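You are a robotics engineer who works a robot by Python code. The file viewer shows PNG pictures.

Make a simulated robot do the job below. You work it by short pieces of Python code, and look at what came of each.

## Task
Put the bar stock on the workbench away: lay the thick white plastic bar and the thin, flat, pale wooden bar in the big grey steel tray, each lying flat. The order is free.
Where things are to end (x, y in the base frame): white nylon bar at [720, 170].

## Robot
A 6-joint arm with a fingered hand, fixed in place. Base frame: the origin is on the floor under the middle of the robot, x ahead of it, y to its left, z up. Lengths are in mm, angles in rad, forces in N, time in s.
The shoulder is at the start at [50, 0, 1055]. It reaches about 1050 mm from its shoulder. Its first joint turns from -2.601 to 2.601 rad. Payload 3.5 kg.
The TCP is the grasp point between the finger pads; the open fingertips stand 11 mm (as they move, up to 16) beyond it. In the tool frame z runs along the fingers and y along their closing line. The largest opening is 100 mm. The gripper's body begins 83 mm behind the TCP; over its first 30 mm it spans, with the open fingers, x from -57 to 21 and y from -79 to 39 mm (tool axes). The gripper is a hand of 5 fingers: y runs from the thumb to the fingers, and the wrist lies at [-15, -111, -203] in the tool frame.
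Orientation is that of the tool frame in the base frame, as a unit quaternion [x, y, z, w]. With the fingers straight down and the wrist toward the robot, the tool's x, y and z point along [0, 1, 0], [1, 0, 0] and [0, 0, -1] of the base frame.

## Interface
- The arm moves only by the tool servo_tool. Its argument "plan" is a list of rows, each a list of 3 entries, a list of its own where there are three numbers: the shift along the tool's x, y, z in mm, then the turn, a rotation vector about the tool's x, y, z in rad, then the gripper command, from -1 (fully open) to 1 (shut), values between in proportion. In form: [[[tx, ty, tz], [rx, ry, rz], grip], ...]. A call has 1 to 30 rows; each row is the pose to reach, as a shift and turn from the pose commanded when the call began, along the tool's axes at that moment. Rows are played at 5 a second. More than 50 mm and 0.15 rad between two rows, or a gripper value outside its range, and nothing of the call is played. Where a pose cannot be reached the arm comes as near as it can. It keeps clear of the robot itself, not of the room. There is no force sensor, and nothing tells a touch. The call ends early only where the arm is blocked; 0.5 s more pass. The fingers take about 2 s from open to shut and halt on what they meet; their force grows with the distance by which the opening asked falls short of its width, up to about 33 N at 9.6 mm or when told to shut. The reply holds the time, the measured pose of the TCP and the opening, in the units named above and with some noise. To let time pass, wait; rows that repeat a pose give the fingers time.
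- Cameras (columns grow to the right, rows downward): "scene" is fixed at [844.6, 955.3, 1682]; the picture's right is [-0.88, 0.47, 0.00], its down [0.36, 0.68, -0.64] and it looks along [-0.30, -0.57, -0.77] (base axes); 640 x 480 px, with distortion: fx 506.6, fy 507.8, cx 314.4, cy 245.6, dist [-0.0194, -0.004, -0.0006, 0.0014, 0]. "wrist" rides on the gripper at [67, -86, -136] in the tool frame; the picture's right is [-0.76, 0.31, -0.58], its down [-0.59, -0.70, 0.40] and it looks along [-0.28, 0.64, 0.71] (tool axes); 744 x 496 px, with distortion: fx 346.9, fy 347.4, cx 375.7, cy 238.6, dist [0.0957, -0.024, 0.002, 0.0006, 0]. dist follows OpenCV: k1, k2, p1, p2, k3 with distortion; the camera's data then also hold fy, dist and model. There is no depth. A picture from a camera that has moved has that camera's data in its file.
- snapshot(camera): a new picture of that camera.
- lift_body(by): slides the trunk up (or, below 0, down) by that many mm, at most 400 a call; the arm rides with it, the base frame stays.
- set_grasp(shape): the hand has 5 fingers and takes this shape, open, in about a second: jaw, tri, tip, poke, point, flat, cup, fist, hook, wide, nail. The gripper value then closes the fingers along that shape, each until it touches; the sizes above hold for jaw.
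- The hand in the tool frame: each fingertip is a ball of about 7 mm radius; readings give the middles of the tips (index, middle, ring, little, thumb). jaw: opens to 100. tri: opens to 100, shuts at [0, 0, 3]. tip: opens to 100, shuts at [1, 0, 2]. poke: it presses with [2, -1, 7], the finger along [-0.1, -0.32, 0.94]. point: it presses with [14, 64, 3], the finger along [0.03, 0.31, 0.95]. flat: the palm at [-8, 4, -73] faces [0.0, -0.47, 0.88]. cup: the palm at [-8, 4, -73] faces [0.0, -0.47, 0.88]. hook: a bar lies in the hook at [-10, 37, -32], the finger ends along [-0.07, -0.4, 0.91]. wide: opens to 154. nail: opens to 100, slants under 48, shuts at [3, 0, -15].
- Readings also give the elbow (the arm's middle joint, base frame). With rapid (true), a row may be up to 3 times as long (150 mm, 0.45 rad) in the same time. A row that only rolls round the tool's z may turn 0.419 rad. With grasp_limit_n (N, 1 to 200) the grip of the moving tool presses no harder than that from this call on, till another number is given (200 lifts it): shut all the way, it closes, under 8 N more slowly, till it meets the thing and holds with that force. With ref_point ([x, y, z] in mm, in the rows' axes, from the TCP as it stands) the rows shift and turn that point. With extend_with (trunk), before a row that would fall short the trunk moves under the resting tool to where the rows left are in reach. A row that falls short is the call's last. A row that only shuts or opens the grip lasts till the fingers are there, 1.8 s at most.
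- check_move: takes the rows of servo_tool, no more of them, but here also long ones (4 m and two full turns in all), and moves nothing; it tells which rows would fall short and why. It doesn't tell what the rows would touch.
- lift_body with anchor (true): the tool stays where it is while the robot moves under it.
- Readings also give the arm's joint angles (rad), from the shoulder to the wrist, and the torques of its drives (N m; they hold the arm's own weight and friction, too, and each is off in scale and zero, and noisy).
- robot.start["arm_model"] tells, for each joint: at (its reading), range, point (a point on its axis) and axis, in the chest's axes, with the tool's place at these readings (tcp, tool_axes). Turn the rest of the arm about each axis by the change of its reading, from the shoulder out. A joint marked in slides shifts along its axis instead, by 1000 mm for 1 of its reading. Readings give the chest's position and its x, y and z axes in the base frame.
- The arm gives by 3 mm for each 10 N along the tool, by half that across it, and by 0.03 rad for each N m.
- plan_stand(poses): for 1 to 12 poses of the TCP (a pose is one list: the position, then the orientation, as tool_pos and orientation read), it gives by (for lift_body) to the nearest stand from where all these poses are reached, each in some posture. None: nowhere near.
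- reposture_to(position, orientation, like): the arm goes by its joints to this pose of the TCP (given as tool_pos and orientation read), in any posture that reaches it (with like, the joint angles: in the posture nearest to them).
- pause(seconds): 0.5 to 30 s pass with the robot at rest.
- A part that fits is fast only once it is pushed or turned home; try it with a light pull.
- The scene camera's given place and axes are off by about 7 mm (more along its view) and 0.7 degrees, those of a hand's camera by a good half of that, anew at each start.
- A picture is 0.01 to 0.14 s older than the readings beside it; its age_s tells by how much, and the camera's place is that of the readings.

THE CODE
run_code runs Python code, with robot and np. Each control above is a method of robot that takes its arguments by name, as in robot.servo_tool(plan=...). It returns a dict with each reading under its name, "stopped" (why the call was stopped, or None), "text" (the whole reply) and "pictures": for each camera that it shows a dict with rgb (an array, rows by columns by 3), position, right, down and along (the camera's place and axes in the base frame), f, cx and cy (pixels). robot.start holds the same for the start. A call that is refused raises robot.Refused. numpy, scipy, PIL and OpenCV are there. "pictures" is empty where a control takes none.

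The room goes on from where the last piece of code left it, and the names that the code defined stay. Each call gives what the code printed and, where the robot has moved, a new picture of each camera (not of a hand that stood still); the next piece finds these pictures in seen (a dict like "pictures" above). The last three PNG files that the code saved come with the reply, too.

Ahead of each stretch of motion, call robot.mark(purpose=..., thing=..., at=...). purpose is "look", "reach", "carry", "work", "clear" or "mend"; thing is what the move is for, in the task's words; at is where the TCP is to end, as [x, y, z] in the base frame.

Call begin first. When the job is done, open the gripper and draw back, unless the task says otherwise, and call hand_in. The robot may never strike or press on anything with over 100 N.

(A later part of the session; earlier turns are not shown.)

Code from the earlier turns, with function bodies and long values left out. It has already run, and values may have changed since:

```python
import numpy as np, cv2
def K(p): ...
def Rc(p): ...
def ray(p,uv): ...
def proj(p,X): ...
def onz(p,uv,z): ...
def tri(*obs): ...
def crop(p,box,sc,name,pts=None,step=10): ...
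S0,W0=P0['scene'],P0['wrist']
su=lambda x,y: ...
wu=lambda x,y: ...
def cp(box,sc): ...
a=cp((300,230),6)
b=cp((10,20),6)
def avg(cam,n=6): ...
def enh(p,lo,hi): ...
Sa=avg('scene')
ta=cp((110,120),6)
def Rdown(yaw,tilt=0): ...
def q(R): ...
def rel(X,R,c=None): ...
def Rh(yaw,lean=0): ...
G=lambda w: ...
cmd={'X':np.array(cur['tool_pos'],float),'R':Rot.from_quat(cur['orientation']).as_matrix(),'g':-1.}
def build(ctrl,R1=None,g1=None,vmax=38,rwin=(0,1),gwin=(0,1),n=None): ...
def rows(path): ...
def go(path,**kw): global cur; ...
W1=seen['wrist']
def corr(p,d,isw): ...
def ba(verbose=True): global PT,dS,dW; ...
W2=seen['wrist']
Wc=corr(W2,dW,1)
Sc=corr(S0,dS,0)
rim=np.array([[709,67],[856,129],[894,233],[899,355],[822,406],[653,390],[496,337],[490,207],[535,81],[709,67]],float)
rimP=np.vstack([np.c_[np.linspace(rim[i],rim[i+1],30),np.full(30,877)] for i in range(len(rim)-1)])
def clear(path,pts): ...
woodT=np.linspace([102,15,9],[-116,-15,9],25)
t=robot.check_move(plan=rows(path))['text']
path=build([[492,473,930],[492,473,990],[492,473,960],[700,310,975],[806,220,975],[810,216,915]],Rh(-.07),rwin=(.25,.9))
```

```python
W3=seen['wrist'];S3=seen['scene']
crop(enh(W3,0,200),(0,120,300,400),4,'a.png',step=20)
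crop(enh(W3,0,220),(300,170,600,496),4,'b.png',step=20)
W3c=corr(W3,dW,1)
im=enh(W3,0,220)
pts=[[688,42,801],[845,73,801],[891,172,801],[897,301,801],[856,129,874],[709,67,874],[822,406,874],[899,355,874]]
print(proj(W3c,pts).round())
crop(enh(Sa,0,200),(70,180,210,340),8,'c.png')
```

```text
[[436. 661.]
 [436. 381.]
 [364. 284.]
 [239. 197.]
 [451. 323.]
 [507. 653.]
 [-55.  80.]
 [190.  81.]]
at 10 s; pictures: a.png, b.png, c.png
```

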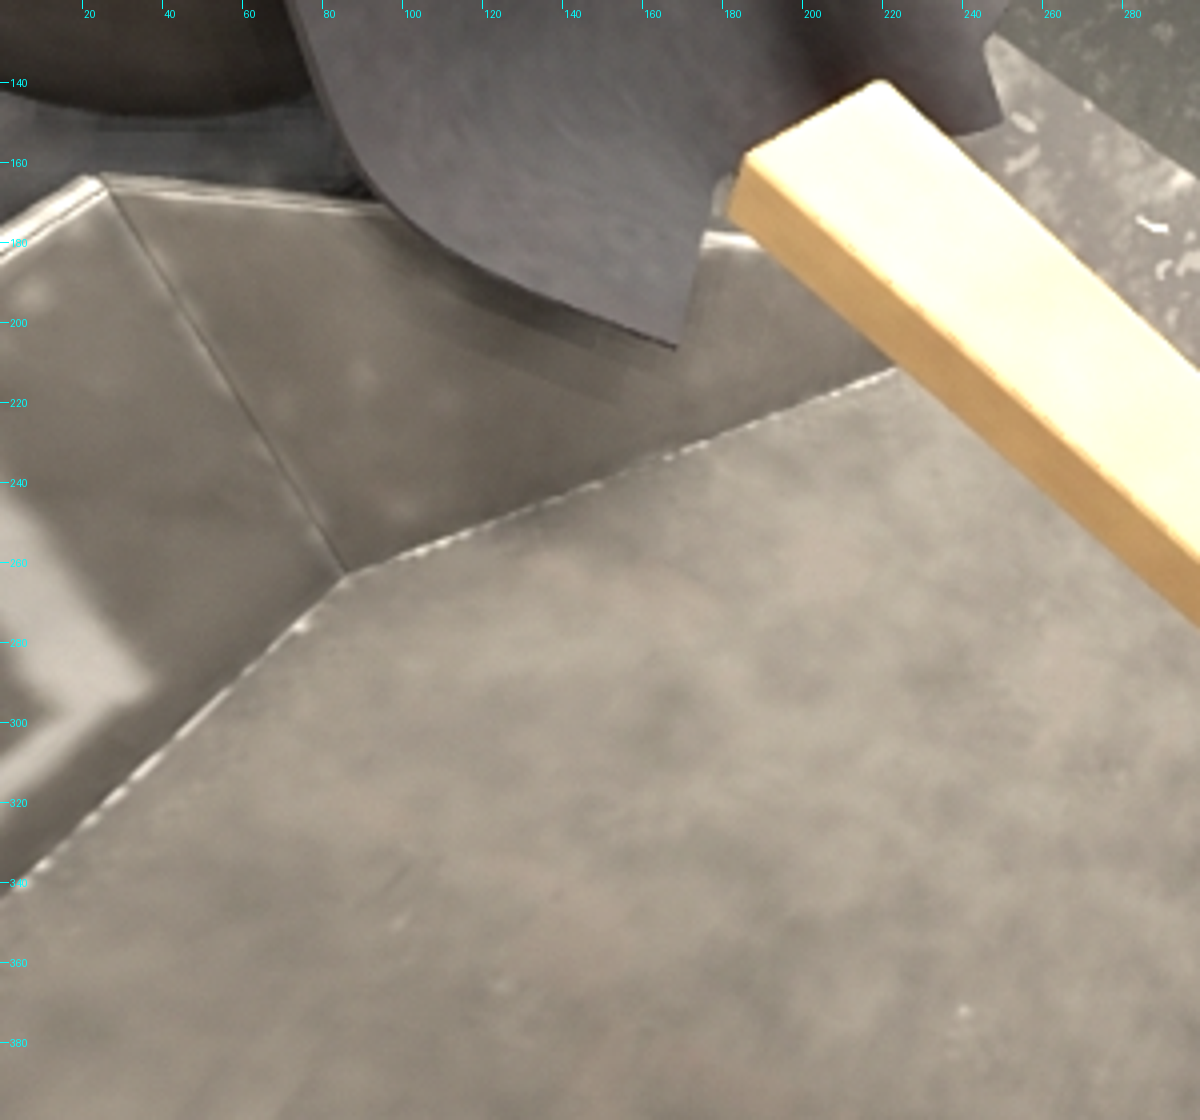

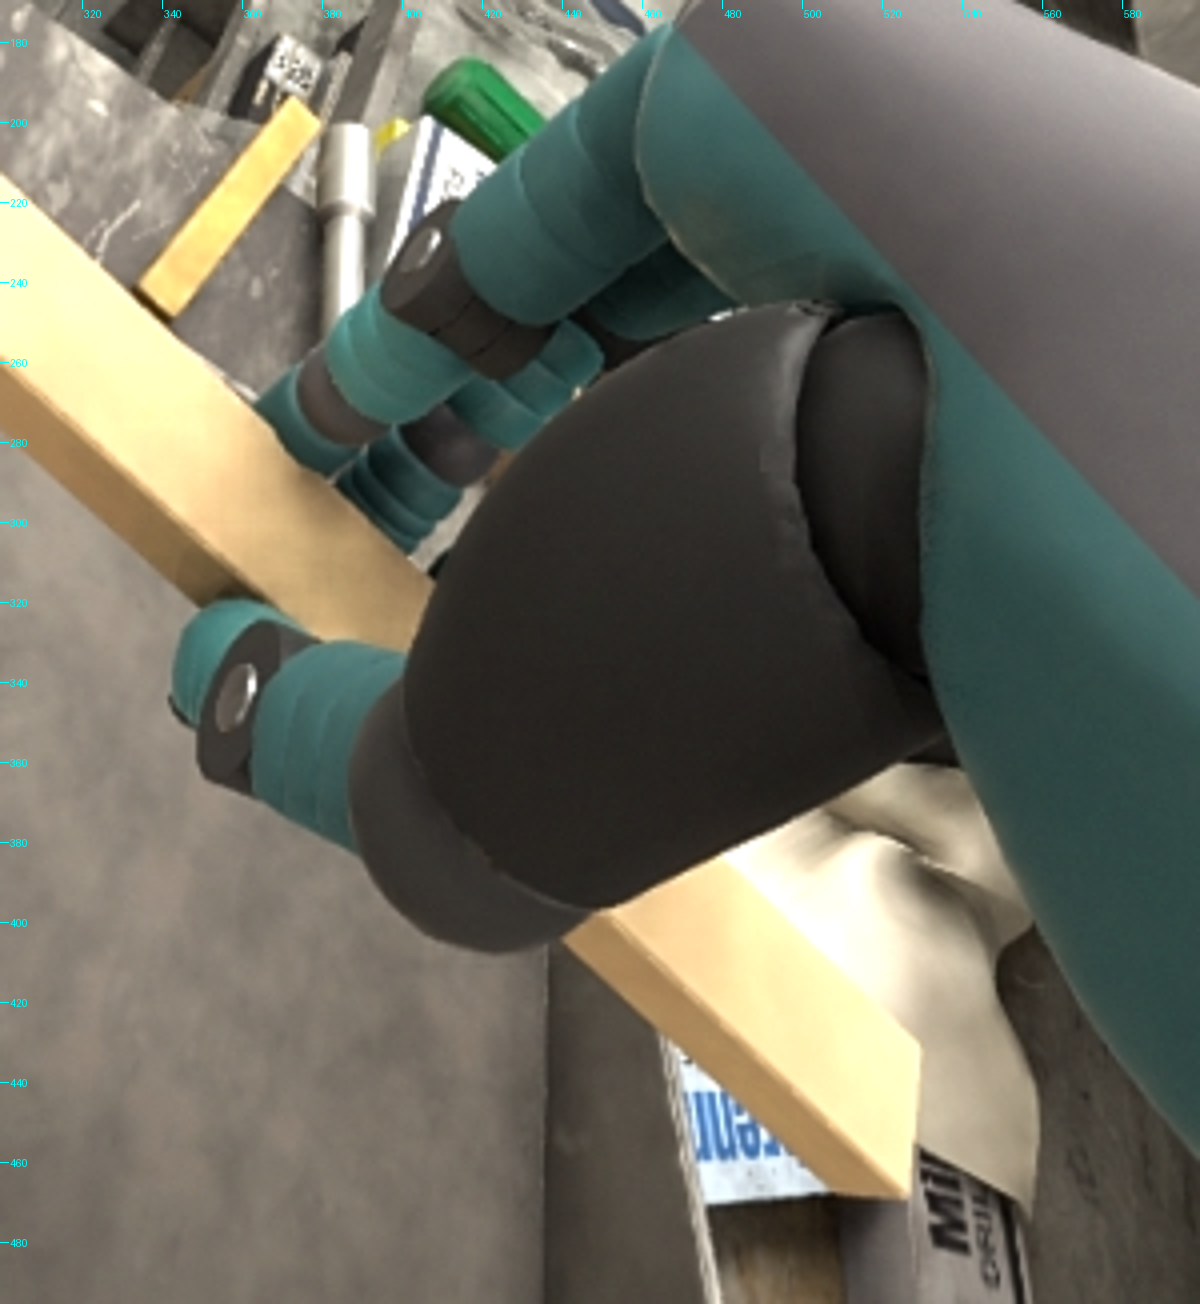

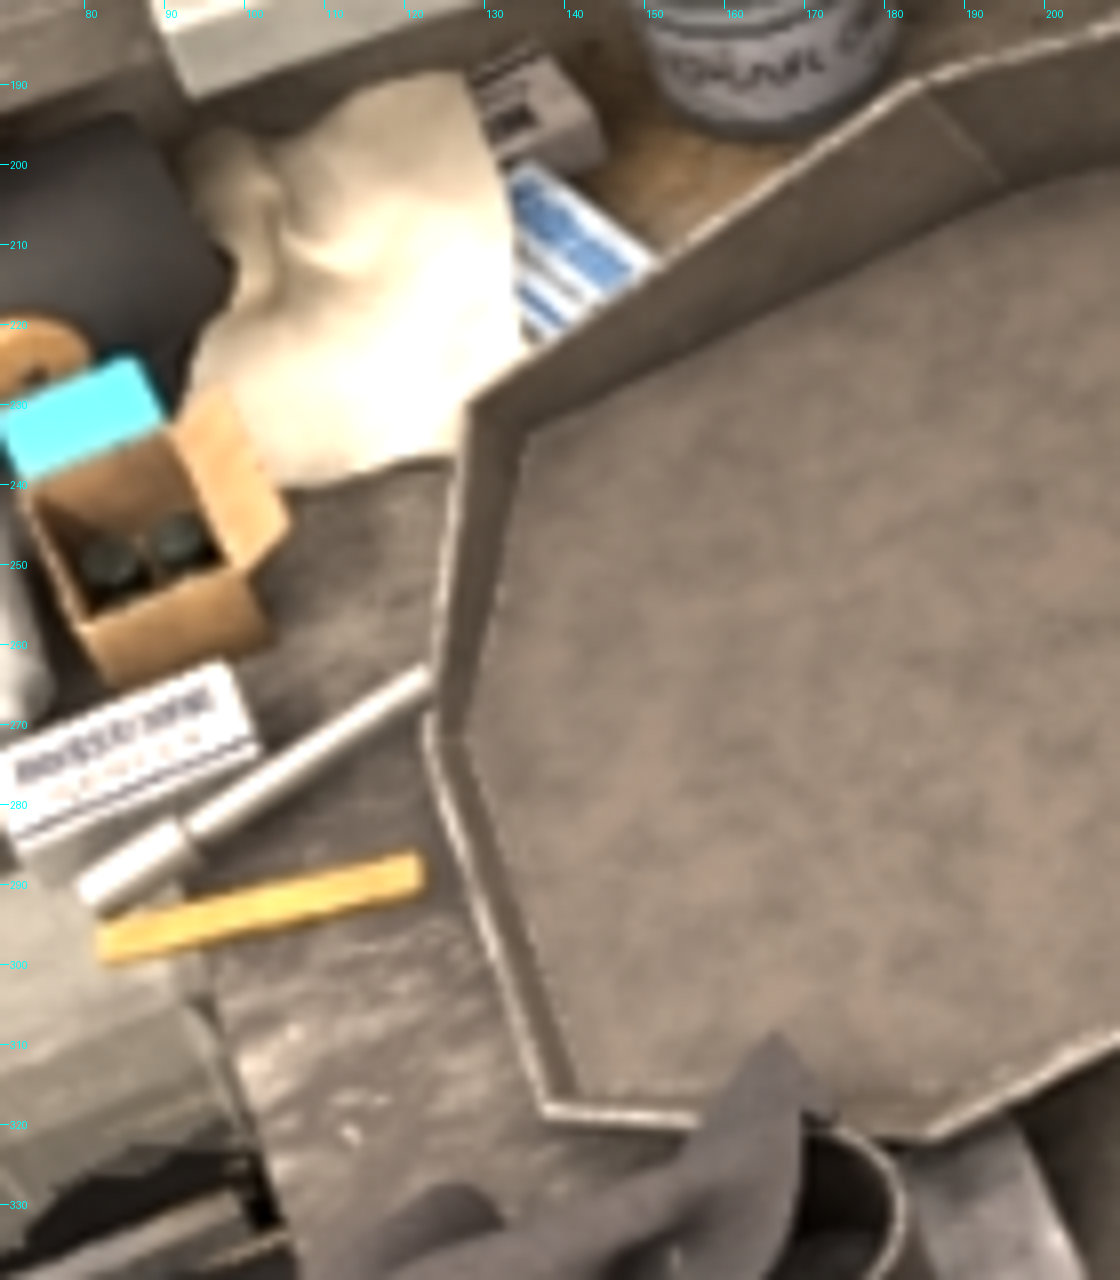

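```python
print('near rim corner',tri((Sc,(186.5,321.7)),(W3c,(24,164.5))))
print('cloth tip',tri((Sc,(166,308.5)),(W3c,(168,206))))
print('stick',tri((Sc,(122,288.5)),(W3c,(339,244))),tri((Sc,(82,297.5)),(W3c,(375.5,196.5))))
def onplane(p,uv,ps,u1,u2):
    o,d=ray(p,uv);o2,d1=ray(ps,u1);_,d2=ray(ps,u2);n=np.cross(d1,d2)
    return (o+d*((o2-o)@n)/(d@n)).round(1)
for uv in [(465.5,430),(477.5,494)]: print('far rim',onplane(W3c,uv,Sc,(128,230),(184,190)))
for uv in [(436,410),(435.5,494)]: print('far floor',onplane(W3c,uv,Sc,(135,233.5),(195,202.5)))
print('near floor',[onz(W3c,u,801).round() for u in [(0,344),(86,263),(222,211.5)]])
print('near rim',onplane(W3c,(180,179),Sc,(137,318),(186.5,321.7)))
```

```text
near rim corner (array([820.3, 382.3, 841.1]), [np.float64(0.5), np.float64(0.5)])
cloth tip (array([845.1, 327.4, 830.7]), [np.float64(0.6), np.float64(0.6)])
stick (array([913.5, 209.2, 798.7]), [np.float64(0.8), np.float64(0.8)]) (array([994. , 192.2, 798.5]), [np.float64(0.3), np.float64(0.3)])
far rim [805.1  72.6 841. ]
far rim [768.9  69.9 852.8]
far floor [815.9  82.7 817.6]
far floor [763.9  74.5 819.2]
near floor [array([754., 344., 801.]), array([804., 343., 801.]), array([878., 304., 801.])]
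near rim [871.1 335.1 821. ]
at 10 s; pictures: none, as the robot has not moved
```

```python
robot.mark(purpose='carry',thing='thin, flat, pale wooden bar',at=[804,211,813])
r=go(build([[804,211,880],[804,211,850],[804,211,813]],Rh(0),rwin=(0,.7),n=8))
W4=None
```

```text
time: 11.9
tool_pos: [802.4, 210.3, 813.9]
orientation: [0.708, 0.706, 0.004, -0.001]
opening: 12.3
shape: jaw
fingertips: [[5.4, 14.2, 4.5], [-11.4, 12.8, 4.6], [-27.8, 10.2, -0.1], [-42.8, 9.5, -11.3], [0.9, -15.9, 3.1]]
joint angles: [-0.293, 1.515, 0.0, 0.192, -0.22, -0.897, 0.38]
joint torques: [-0.51, 13.1, -0.49, -2.82, 0.06, -0.49, 0.04]
elbow: [598.4, 164.0, 1021.9]
joints allow a turn about the tool's z of: [1.571, -1.92]
trunk travel left (down, up): [-550.0, 160.0]
chest position: [-1.6, 0.2, 1054.3]
chest axes: [[1.0, -0.0001, 0.0007], [0.0001, 1.0, -0.0009], [-0.0007, 0.0009, 1.0]]
cmd [804. 211. 813.] rot err [ 0.0071 -0.0042 -0.0028]
at 12 s; pictures: scene, wrist
```

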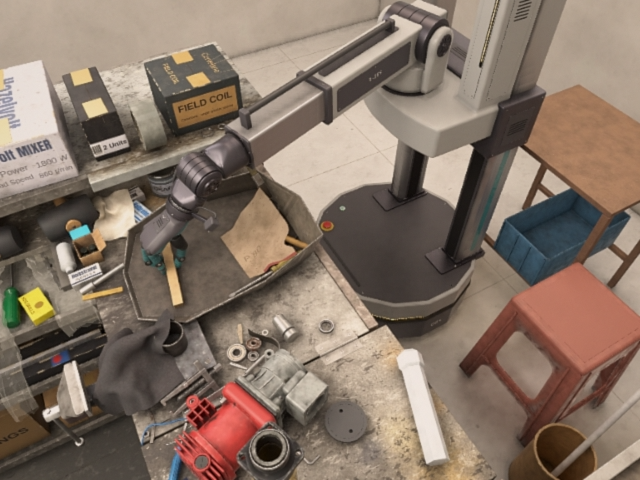

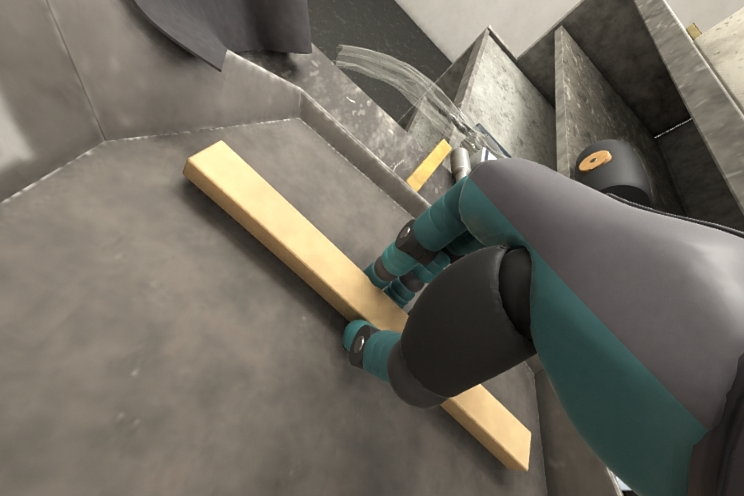

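```python
W4=seen['wrist'];W4c=corr(W4,dW,1)
print('floor corner',tri((W3c,(86,263)),(W4c,(105,140.5))),tri((W3,(86,263)),(W4,(105,140.5))))
print('speck',tri((W3c,(240.3,372)),(W4c,(303,319))))
print('cloth',tri((W3c,(168,206)),(W4c,(221,70))))
print('floor corner2',tri((Sc,(141,317)),(W4c,(299,118))))
print('far floor corner',tri((Sc,(135,233.5)),(W4c,(527,362))))
crop(enh(W4,0,200),(60,60,400,400),4,'a.png',step=20)
crop(enh(W4,0,200),(430,320,640,496),5,'b.png',step=20)
# white bar: fit a hexagonal prism with a head
W0c=corr(W0,dW,1);W1c=corr(W1,dW,1);W2c=corr(W2,dW,1)
e=cp((380,335),10)
for n,u,v in [('end top -x',e(662,1225),b(193,152)),('end mid -x',e(698,1250),b(128,234)),('end mid +x',e(466,1288),b(345,145)),('head top -x',e(398,265),b(897,992)),('head top -x 2',e(372,152),b(990,1104)),('head mid -x',e(443,298),b(810,1083)),('head mid +x2',e(164,228),b(1157,1083))]:
    print(n,tri((Sc,u),(W0c,v)))
```

```text
floor corner (array([804.1, 343.3, 799.7]), [np.float64(0.0), np.float64(0.0)]) (array([806.3, 342.9, 798.4]), [np.float64(0.1), np.float64(0.1)])
speck (array([784.5, 234.6, 797.3]), [np.float64(0.4), np.float64(0.4)])
cloth (array([842. , 326.7, 835.5]), [np.float64(0.1), np.float64(0.1)])
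floor corner2 (array([897.2, 296.7, 795.6]), [np.float64(0.0), np.float64(0.0)])
far floor corner (array([846.3,  74.1, 801.1]), [np.float64(1.7), np.float64(1.7)])
end top -x (array([535.7, 820. , 835.1]), [np.float64(0.3), np.float64(0.3)])
end mid -x (array([526.9, 823.5, 818.5]), [np.float64(0.3), np.float64(0.3)])
end mid +x (array([563.8, 815. , 826.6]), [np.float64(4.2), np.float64(4.2)])
head top -x (array([475.6, 662.9, 841.9]), [np.float64(0.1), np.float64(0.1)])
head top -x 2 (array([466.9, 641.6, 842.6]), [np.float64(0.8), np.float64(0.8)])
head mid -x (array([463.5, 665.7, 822.3]), [np.float64(0.1), np.float64(0.1)])
head mid +x2 (array([500.6, 628.9, 821.8]), [np.float64(0.2), np.float64(0.2)])
at 12 s; pictures: a.png, b.png
```

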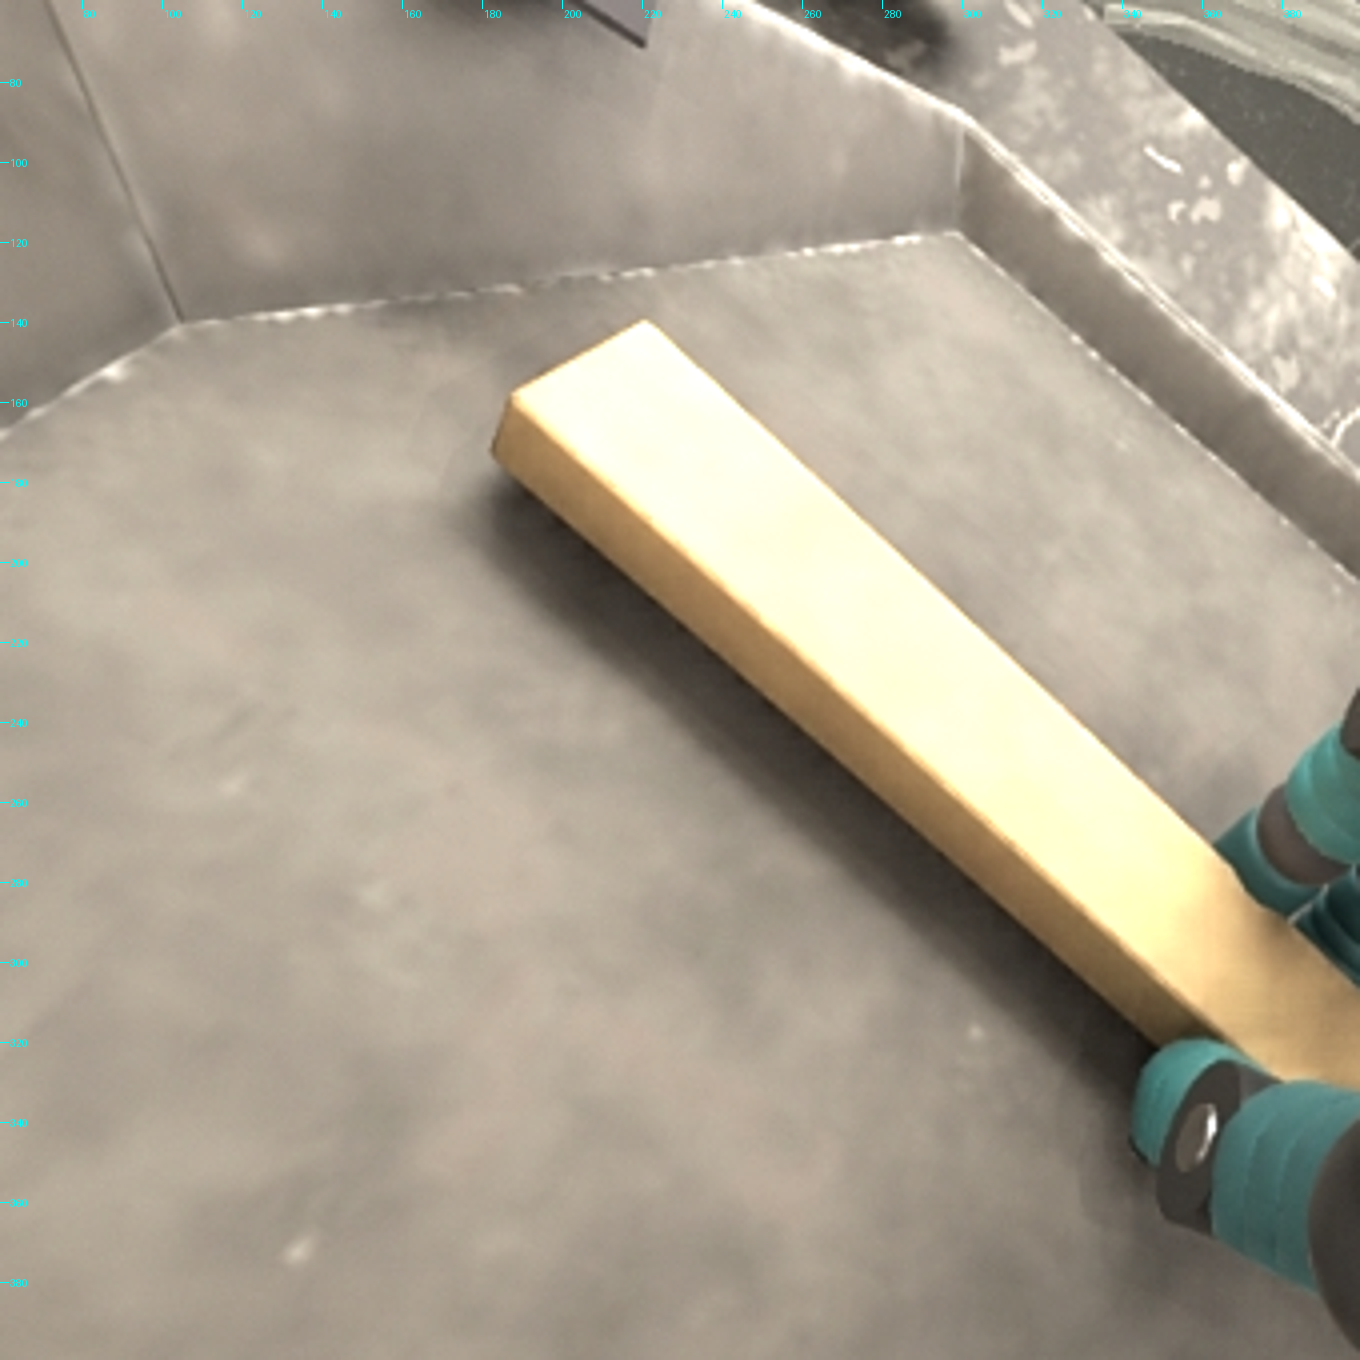

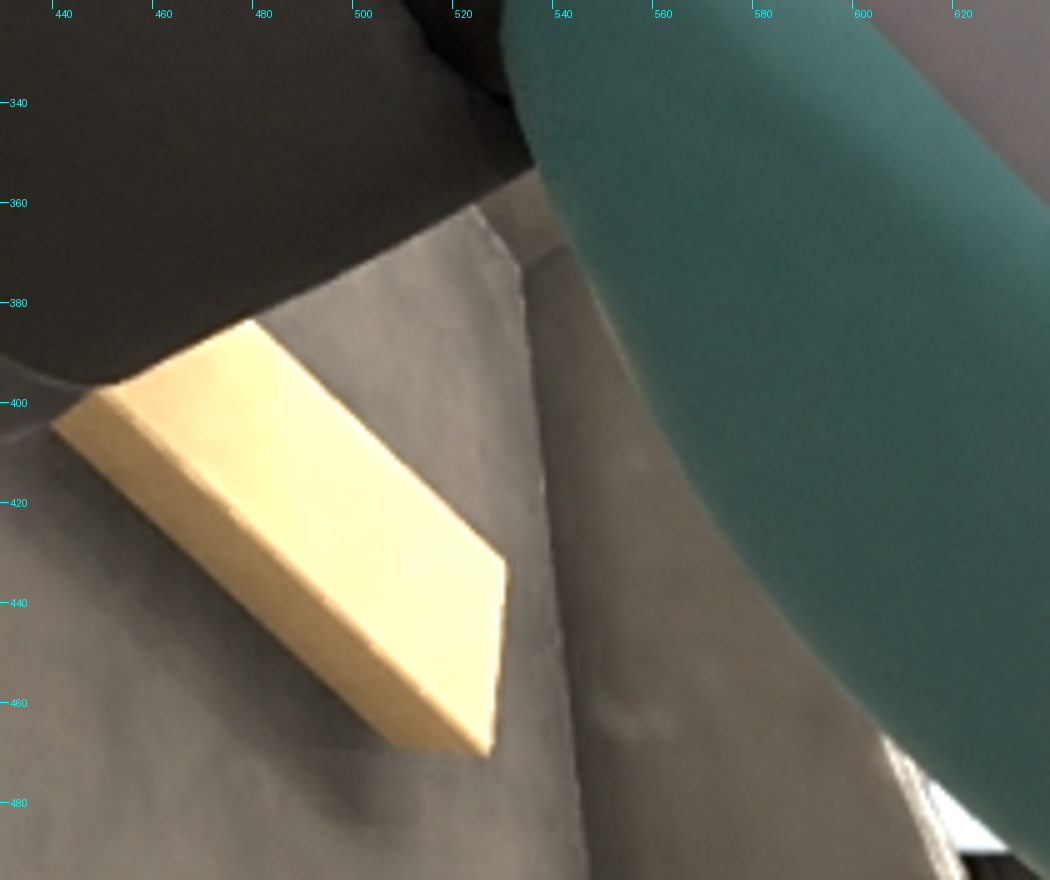

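```python
print('gearbox',tri((Sc,su(985,1158)),(W0c,wu(718,175))),tri((Sc,su(925,1115)),(W0c,wu(785,215))))
robot.mark(purpose='carry',thing='thin, flat, pale wooden bar',at=[804,211,809.5])
r=go([(np.array([804,211,811.]),cmd['R'],1.),(np.array([804,211,809.5]),cmd['R'],1.)])
robot.mark(purpose='clear',thing='thin, flat, pale wooden bar',at=[804,211,809.5])
r=go([(cmd['X'],cmd['R'],G(40))])
```

```text
gearbox (array([661.6, 650.9, 911.7]), [np.float64(2.0), np.float64(2.0)]) (array([677.3, 615.6, 910.8]), [np.float64(0.5), np.float64(0.5)])
time: 12.5
tool_pos: [802.7, 210.4, 813.7]
orientation: [0.708, 0.706, 0.003, -0.001]
opening: 12.3
shape: jaw
fingertips: [[5.4, 14.2, 4.5], [-11.4, 12.8, 4.6], [-27.8, 10.2, -0.1], [-42.8, 9.5, -11.3], [0.9, -15.9, 3.1]]
joint angles: [-0.293, 1.513, 0.0, 0.194, -0.22, -0.897, 0.38]
joint torques: [-0.32, 8.5, -0.41, 1.08, 0.31, -0.37, -0.06]
elbow: [599.4, 166.9, 1023.2]
joints allow a turn about the tool's z of: [1.571, -1.92]
trunk travel left (down, up): [-550.0, 160.0]
chest position: [-2.2, 0.5, 1055.0]
chest axes: [[1.0, 0.0, 0.0015], [0.0, 1.0, -0.0007], [-0.0015, 0.0007, 1.0]]
cmd [804.  211.  809.5] rot err [ 0.0057 -0.0028 -0.0028]
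time: 14.6
tool_pos: [803.4, 211.6, 813.5]
orientation: [0.708, 0.706, 0.004, 0.002]
opening: 33.8
shape: jaw
fingertips: [[6.5, 24.0, 4.3], [-10.9, 23.9, 3.0], [-27.9, 27.3, 0.7], [-41.7, 29.1, -11.8], [0.7, -19.1, 1.5]]
joint angles: [-0.295, 1.511, 0.0, 0.194, -0.227, -0.894, 0.384]
joint torques: [0.12, 10.43, -0.44, -1.68, 0.18, -0.77, -0.08]
elbow: [596.7, 168.4, 1020.4]
joints allow a turn about the tool's z of: [1.571, -1.92]
trunk travel left (down, up): [-550.0, 160.0]
chest position: [-2.0, 0.6, 1054.9]
chest axes: [[1.0, 0.0, 0.0014], [0.0, 1.0, -0.0008], [-0.0014, 0.0008, 1.0]]
cmd [804.  211.  809.5] rot err [ 0.0028 -0.0085 -0.0028]
at 15 s; pictures: scene, wrist
```

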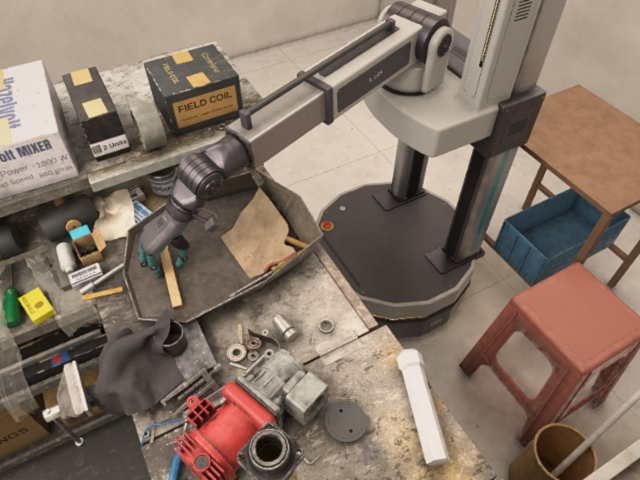

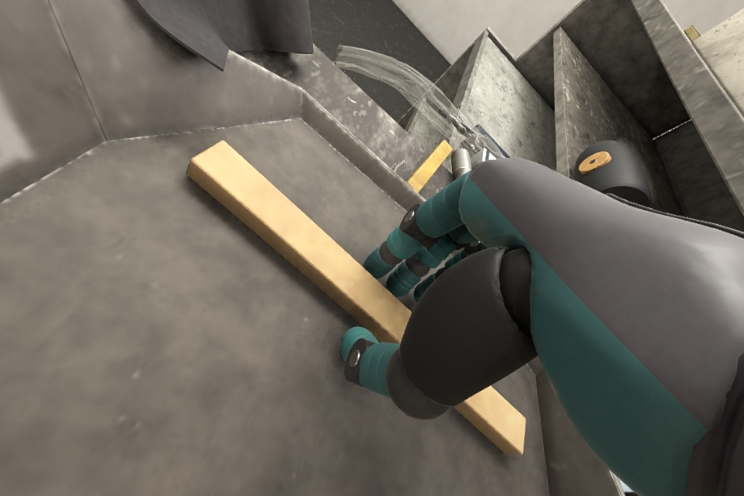

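```python
RW=Rh(-.353,.15)
path=build([[804,211,920],[804,211,1010],[740,280,1000],[540,520,1010],[503,700,1000],[507,714,950],[508.5,717.5,880]],RW,G(72),vmax=42,rwin=(.2,.85),gwin=(.2,.8))
print(len(path),[p[0].round().tolist() for p in path])
t=robot.check_move(plan=rows(path))['text'];print(t)
if t.startswith('every'):
    robot.mark(purpose='clear',thing='thin, flat, pale wooden bar',at=path[5][0].round().tolist())
    robot.mark(purpose='reach',thing='thick white plastic bar',at=[509.5,720,817])
    r=go(path)
```

```text
25 [[804.0, 211.0, 811.0], [804.0, 211.0, 817.0], [804.0, 211.0, 832.0], [803.0, 212.0, 856.0], [801.0, 215.0, 889.0], [792.0, 225.0, 925.0], [774.0, 247.0, 954.0], [751.0, 276.0, 971.0], [728.0, 307.0, 981.0], [704.0, 340.0, 988.0], [681.0, 373.0, 992.0], [659.0, 407.0, 994.0], [637.0, 441.0, 995.0], [616.0, 475.0, 995.0], [596.0, 510.0, 993.0], [576.0, 546.0, 990.0], [558.0, 582.0, 985.0], [541.0, 618.0, 978.0], [526.0, 653.0, 967.0], [514.0, 686.0, 950.0], [509.0, 708.0, 925.0], [508.0, 715.0, 902.0], [508.0, 717.0, 888.0], [508.0, 717.0, 882.0], [508.0, 718.0, 880.0]]
every row is in reach
fingertips at the last pose, as now bent (base frame): [[536.0, 715.0, 878.0], [528.0, 700.0, 876.0], [525.0, 682.0, 877.0], [522.0, 667.0, 886.0], [490.0, 726.0, 880.0]]
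time: 20.0
tool_pos: [508.3, 717.6, 881.4]
orientation: [0.819, 0.569, 0.06, -0.045]
opening: 70.9
shape: jaw
fingertips: [[5.6, 42.4, 3.2], [-11.6, 41.8, 4.3], [-28.3, 43.2, -0.4], [-42.6, 42.4, -15.6], [-0.3, -44.4, 3.4]]
joint angles: [-1.124, 1.604, 0.0, 0.307, -0.63, -1.422, 1.569]
joint torques: [-0.2, 22.2, -0.53, 0.96, -0.85, 0.23, 0.08]
elbow: [345.4, 619.6, 1076.3]
joints allow a turn about the tool's z of: [0.175, -2.618]
trunk travel left (down, up): [-550.0, 160.0]
chest position: [-0.9, 2.6, 1053.7]
chest axes: [[1.0, 0.0, 0.0011], [0.0, 1.0, -0.0022], [-0.0011, 0.0022, 1.0]]
cmd [508.5 717.5 880. ] rot err [ 0.0019  0.0051 -0.003 ]
at 20 s; pictures: scene, wrist
```

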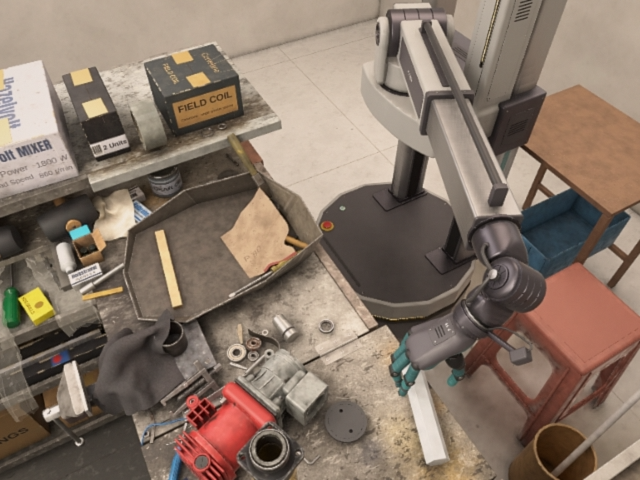

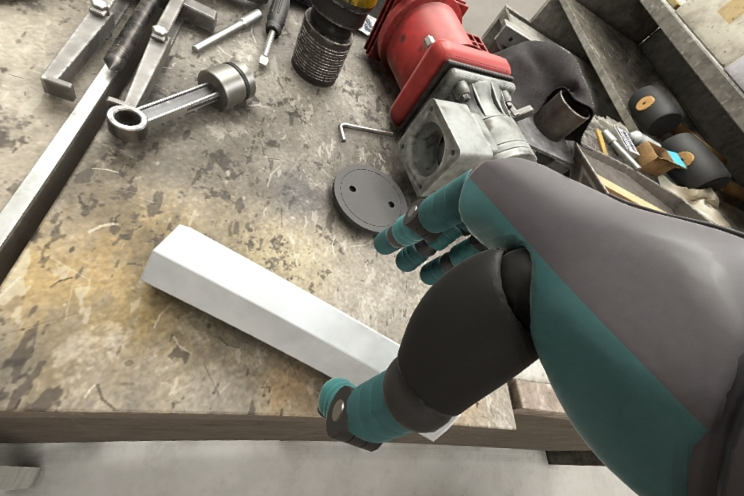

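```python
W5=seen['wrist'];S5=seen['scene'];W5c=corr(W5,dW,1)
A=np.array([544.9,816.4,818.5]);B=np.array([479,637.5,822.]);u=(A-B)/np.linalg.norm(A-B);n_=np.cross(u,[0,0,1]);n_/=np.linalg.norm(n_);up=np.cross(n_,u)
def hexp(C,r): return [C+r*(np.cos(t)*n_+np.sin(t)*up) for t in np.radians([0,60,120,180])]
pts=hexp(A,19.3)+hexp(A-90*u,19.3)+hexp(B,23.2)+hexp(B+21*u,23.2)
crop(W5,(120,200,480,460),4,'a.png',pts=proj(W5c,pts),step=20)
print(tri((Sc,e(662,1225)),(W0c,b(193,152)),(W5c,(153,251))),tri((Sc,e(698,1250)),(W0c,b(128,234)),(W5c,(140,278))))
print('hole',tri((Sc,a(305,1206)),(W0c,b(1239,492)),(W5c,(352.5,188.5))))
S5c=corr(S5,dS,0)
print('wood',[onz(S5c,uv,812).round() for uv in [(155,232),(163,230),(173,306),(182,304)]])
```

```text
(array([535.4, 819.8, 834.8]), [np.float64(0.4), np.float64(0.6), np.float64(0.6)]) (array([526.6, 823.2, 818.3]), [np.float64(0.5), np.float64(0.5), np.float64(0.6)])
hole (array([642.7, 702.4, 810.3]), [np.float64(0.5), np.float64(0.6), np.float64(0.9)])
wood [array([804., 100., 812.]), array([786., 103., 812.]), array([831., 314., 812.]), array([813., 318., 812.])]
at 20 s; pictures: a.png
```

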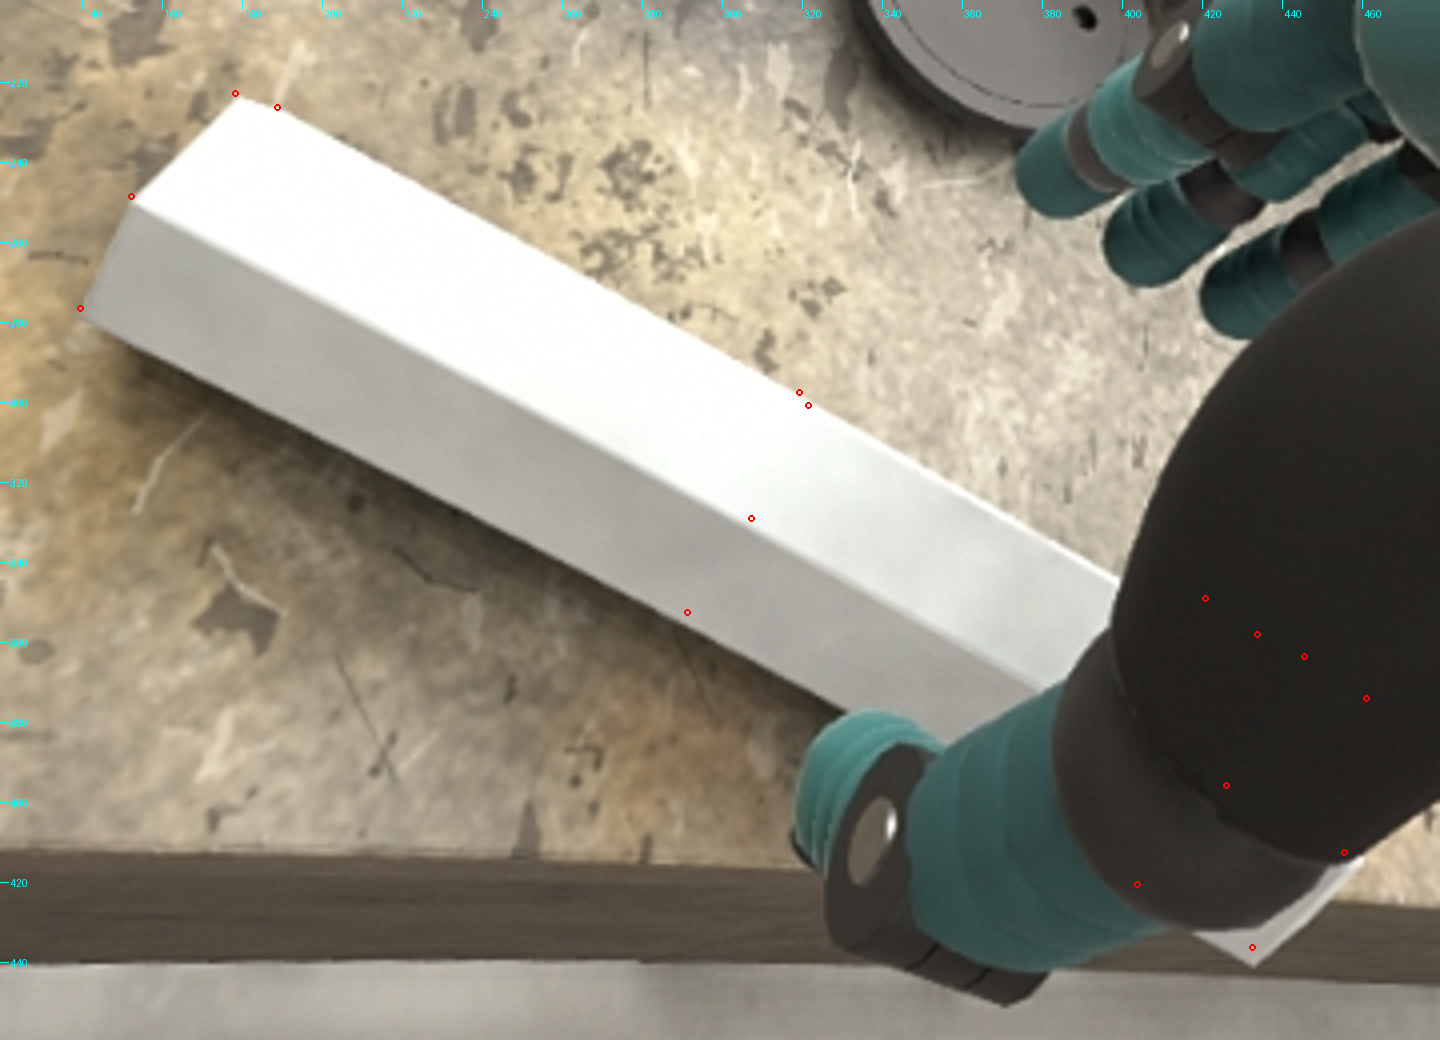

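```python
robot.mark(purpose='reach',thing='thick white plastic bar',at=[509,720,816])
r=go(build([[509,720,816]],RW,G(62),n=5))
if r['stopped'] is None and abs(r['tool_pos'][2]-816)<3.5:
    r=go([(cmd['X'],cmd['R'],1.0)],grasp_limit_n=26)
```

```text
time: 21.6
tool_pos: [510.1, 719.8, 815.9]
orientation: [0.818, 0.57, 0.06, -0.046]
opening: 63.5
shape: jaw
fingertips: [[5.6, 38.4, 3.2], [-11.1, 38.0, 3.9], [-27.6, 38.6, -0.3], [-42.9, 38.9, -13.7], [0.2, -39.2, 2.7]]
joint angles: [-1.124, 1.522, 0.0, 0.312, -0.639, -1.356, 1.618]
joint torques: [0.1, 22.93, -0.63, -1.58, -0.81, 0.11, -0.02]
elbow: [348.0, 620.4, 1023.6]
joints allow a turn about the tool's z of: [0.175, -2.618]
trunk travel left (down, up): [-550.0, 160.0]
chest position: [-0.9, 2.7, 1053.7]
chest axes: [[1.0, 0.0, 0.0011], [0.0, 1.0, -0.0022], [-0.0011, 0.0022, 1.0]]
cmd [509. 720. 816.] rot err [ 0.0035  0.006  -0.0001]
time: 23.7
tool_pos: [510.3, 719.9, 815.9]
orientation: [0.818, 0.57, 0.06, -0.046]
opening: 32.2
shape: jaw
fingertips: [[6.2, 22.3, 3.9], [-10.6, 17.5, 4.0], [-27.7, 18.4, 0.7], [-42.5, 25.5, -11.0], [-0.1, -28.5, 3.2]]
joint angles: [-1.124, 1.522, 0.0, 0.312, -0.639, -1.354, 1.618]
joint torques: [-0.2, 23.25, -0.2, -1.44, -0.81, 0.06, 0.03]
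elbow: [350.5, 625.1, 1018.3]
joints allow a turn about the tool's z of: [0.175, -2.618]
trunk travel left (down, up): [-550.0, 160.0]
chest position: [-0.8, 2.7, 1053.7]
chest axes: [[1.0, 0.0, 0.001], [0.0, 1.0, -0.0023], [-0.001, 0.0023, 1.0]]
cmd [509. 720. 816.] rot err [ 0.0035  0.006  -0.0001]
at 24 s; pictures: scene, wrist
```

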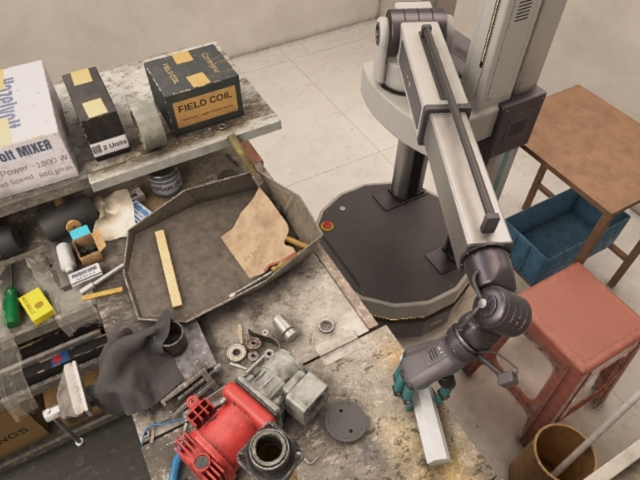

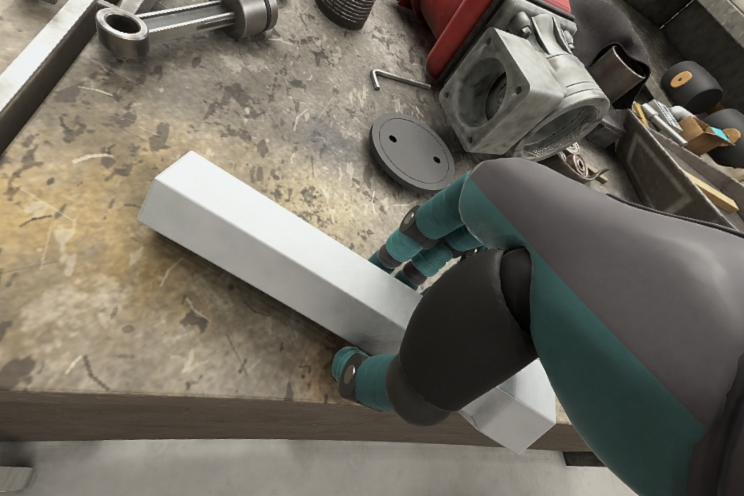

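```python
W6=seen['wrist'];r6=r
robot.mark(purpose='carry',thing='thick white plastic bar',at=[720,170,818])
r=go(build([[509,720,850],[512,716,875]],RW,n=6))
```

```text
time: 25.4
tool_pos: [512.9, 715.8, 874.3]
orientation: [0.818, 0.57, 0.06, -0.046]
opening: 27.1
shape: jaw
fingertips: [[4.6, 20.8, 3.8], [-10.0, 15.9, 4.2], [-27.0, 16.1, 0.4], [-43.0, 19.3, -10.8], [0.6, -24.6, 1.8]]
joint angles: [-1.119, 1.597, 0.0, 0.309, -0.628, -1.412, 1.567]
joint torques: [-0.23, 24.49, -0.59, 1.15, -1.16, 0.35, 0.15]
elbow: [353.4, 619.2, 1071.9]
joints allow a turn about the tool's z of: [0.175, -2.618]
trunk travel left (down, up): [-550.0, 160.0]
chest position: [-0.8, 2.9, 1053.7]
chest axes: [[1.0, 0.0, 0.0009], [0.0, 1.0, -0.0024], [-0.0009, 0.0024, 1.0]]
cmd [512. 716. 875.] rot err [ 0.0035  0.006  -0.0001]
at 25 s; pictures: scene, wrist
```

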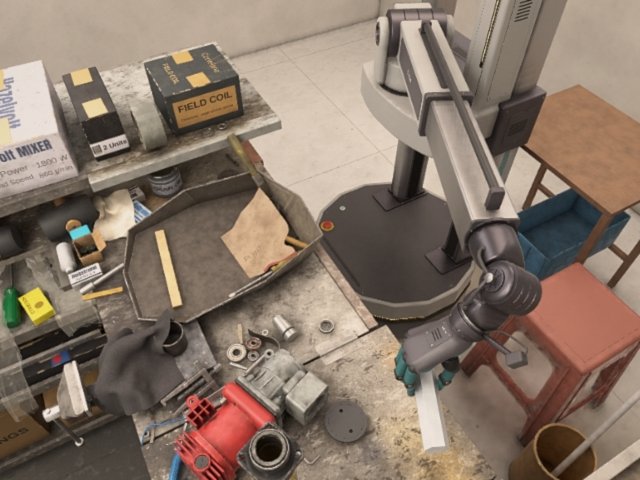

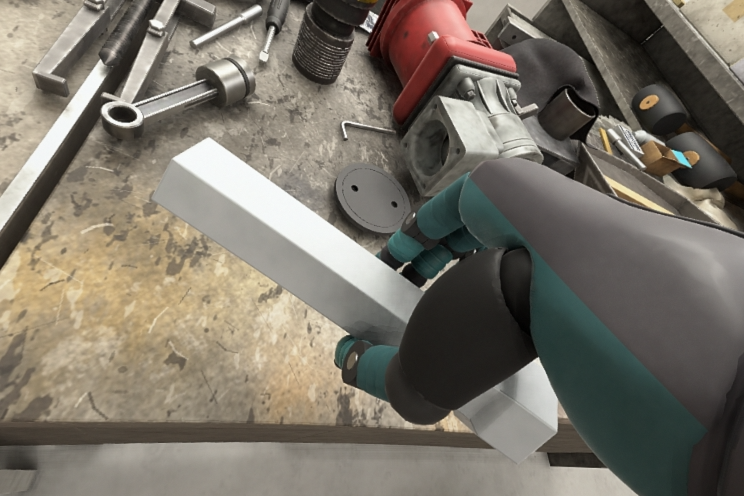

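```python
W7=seen['wrist'];S7=seen['scene'];r7=r
crop(W7,(130,120,330,320),6,'a.png')
crop(W7,(420,330,590,490),7,'b.png')
crop(S7,(380,330,480,470),9,'c.png')
```

```text
at 25 s; pictures: a.png, b.png, c.png
```

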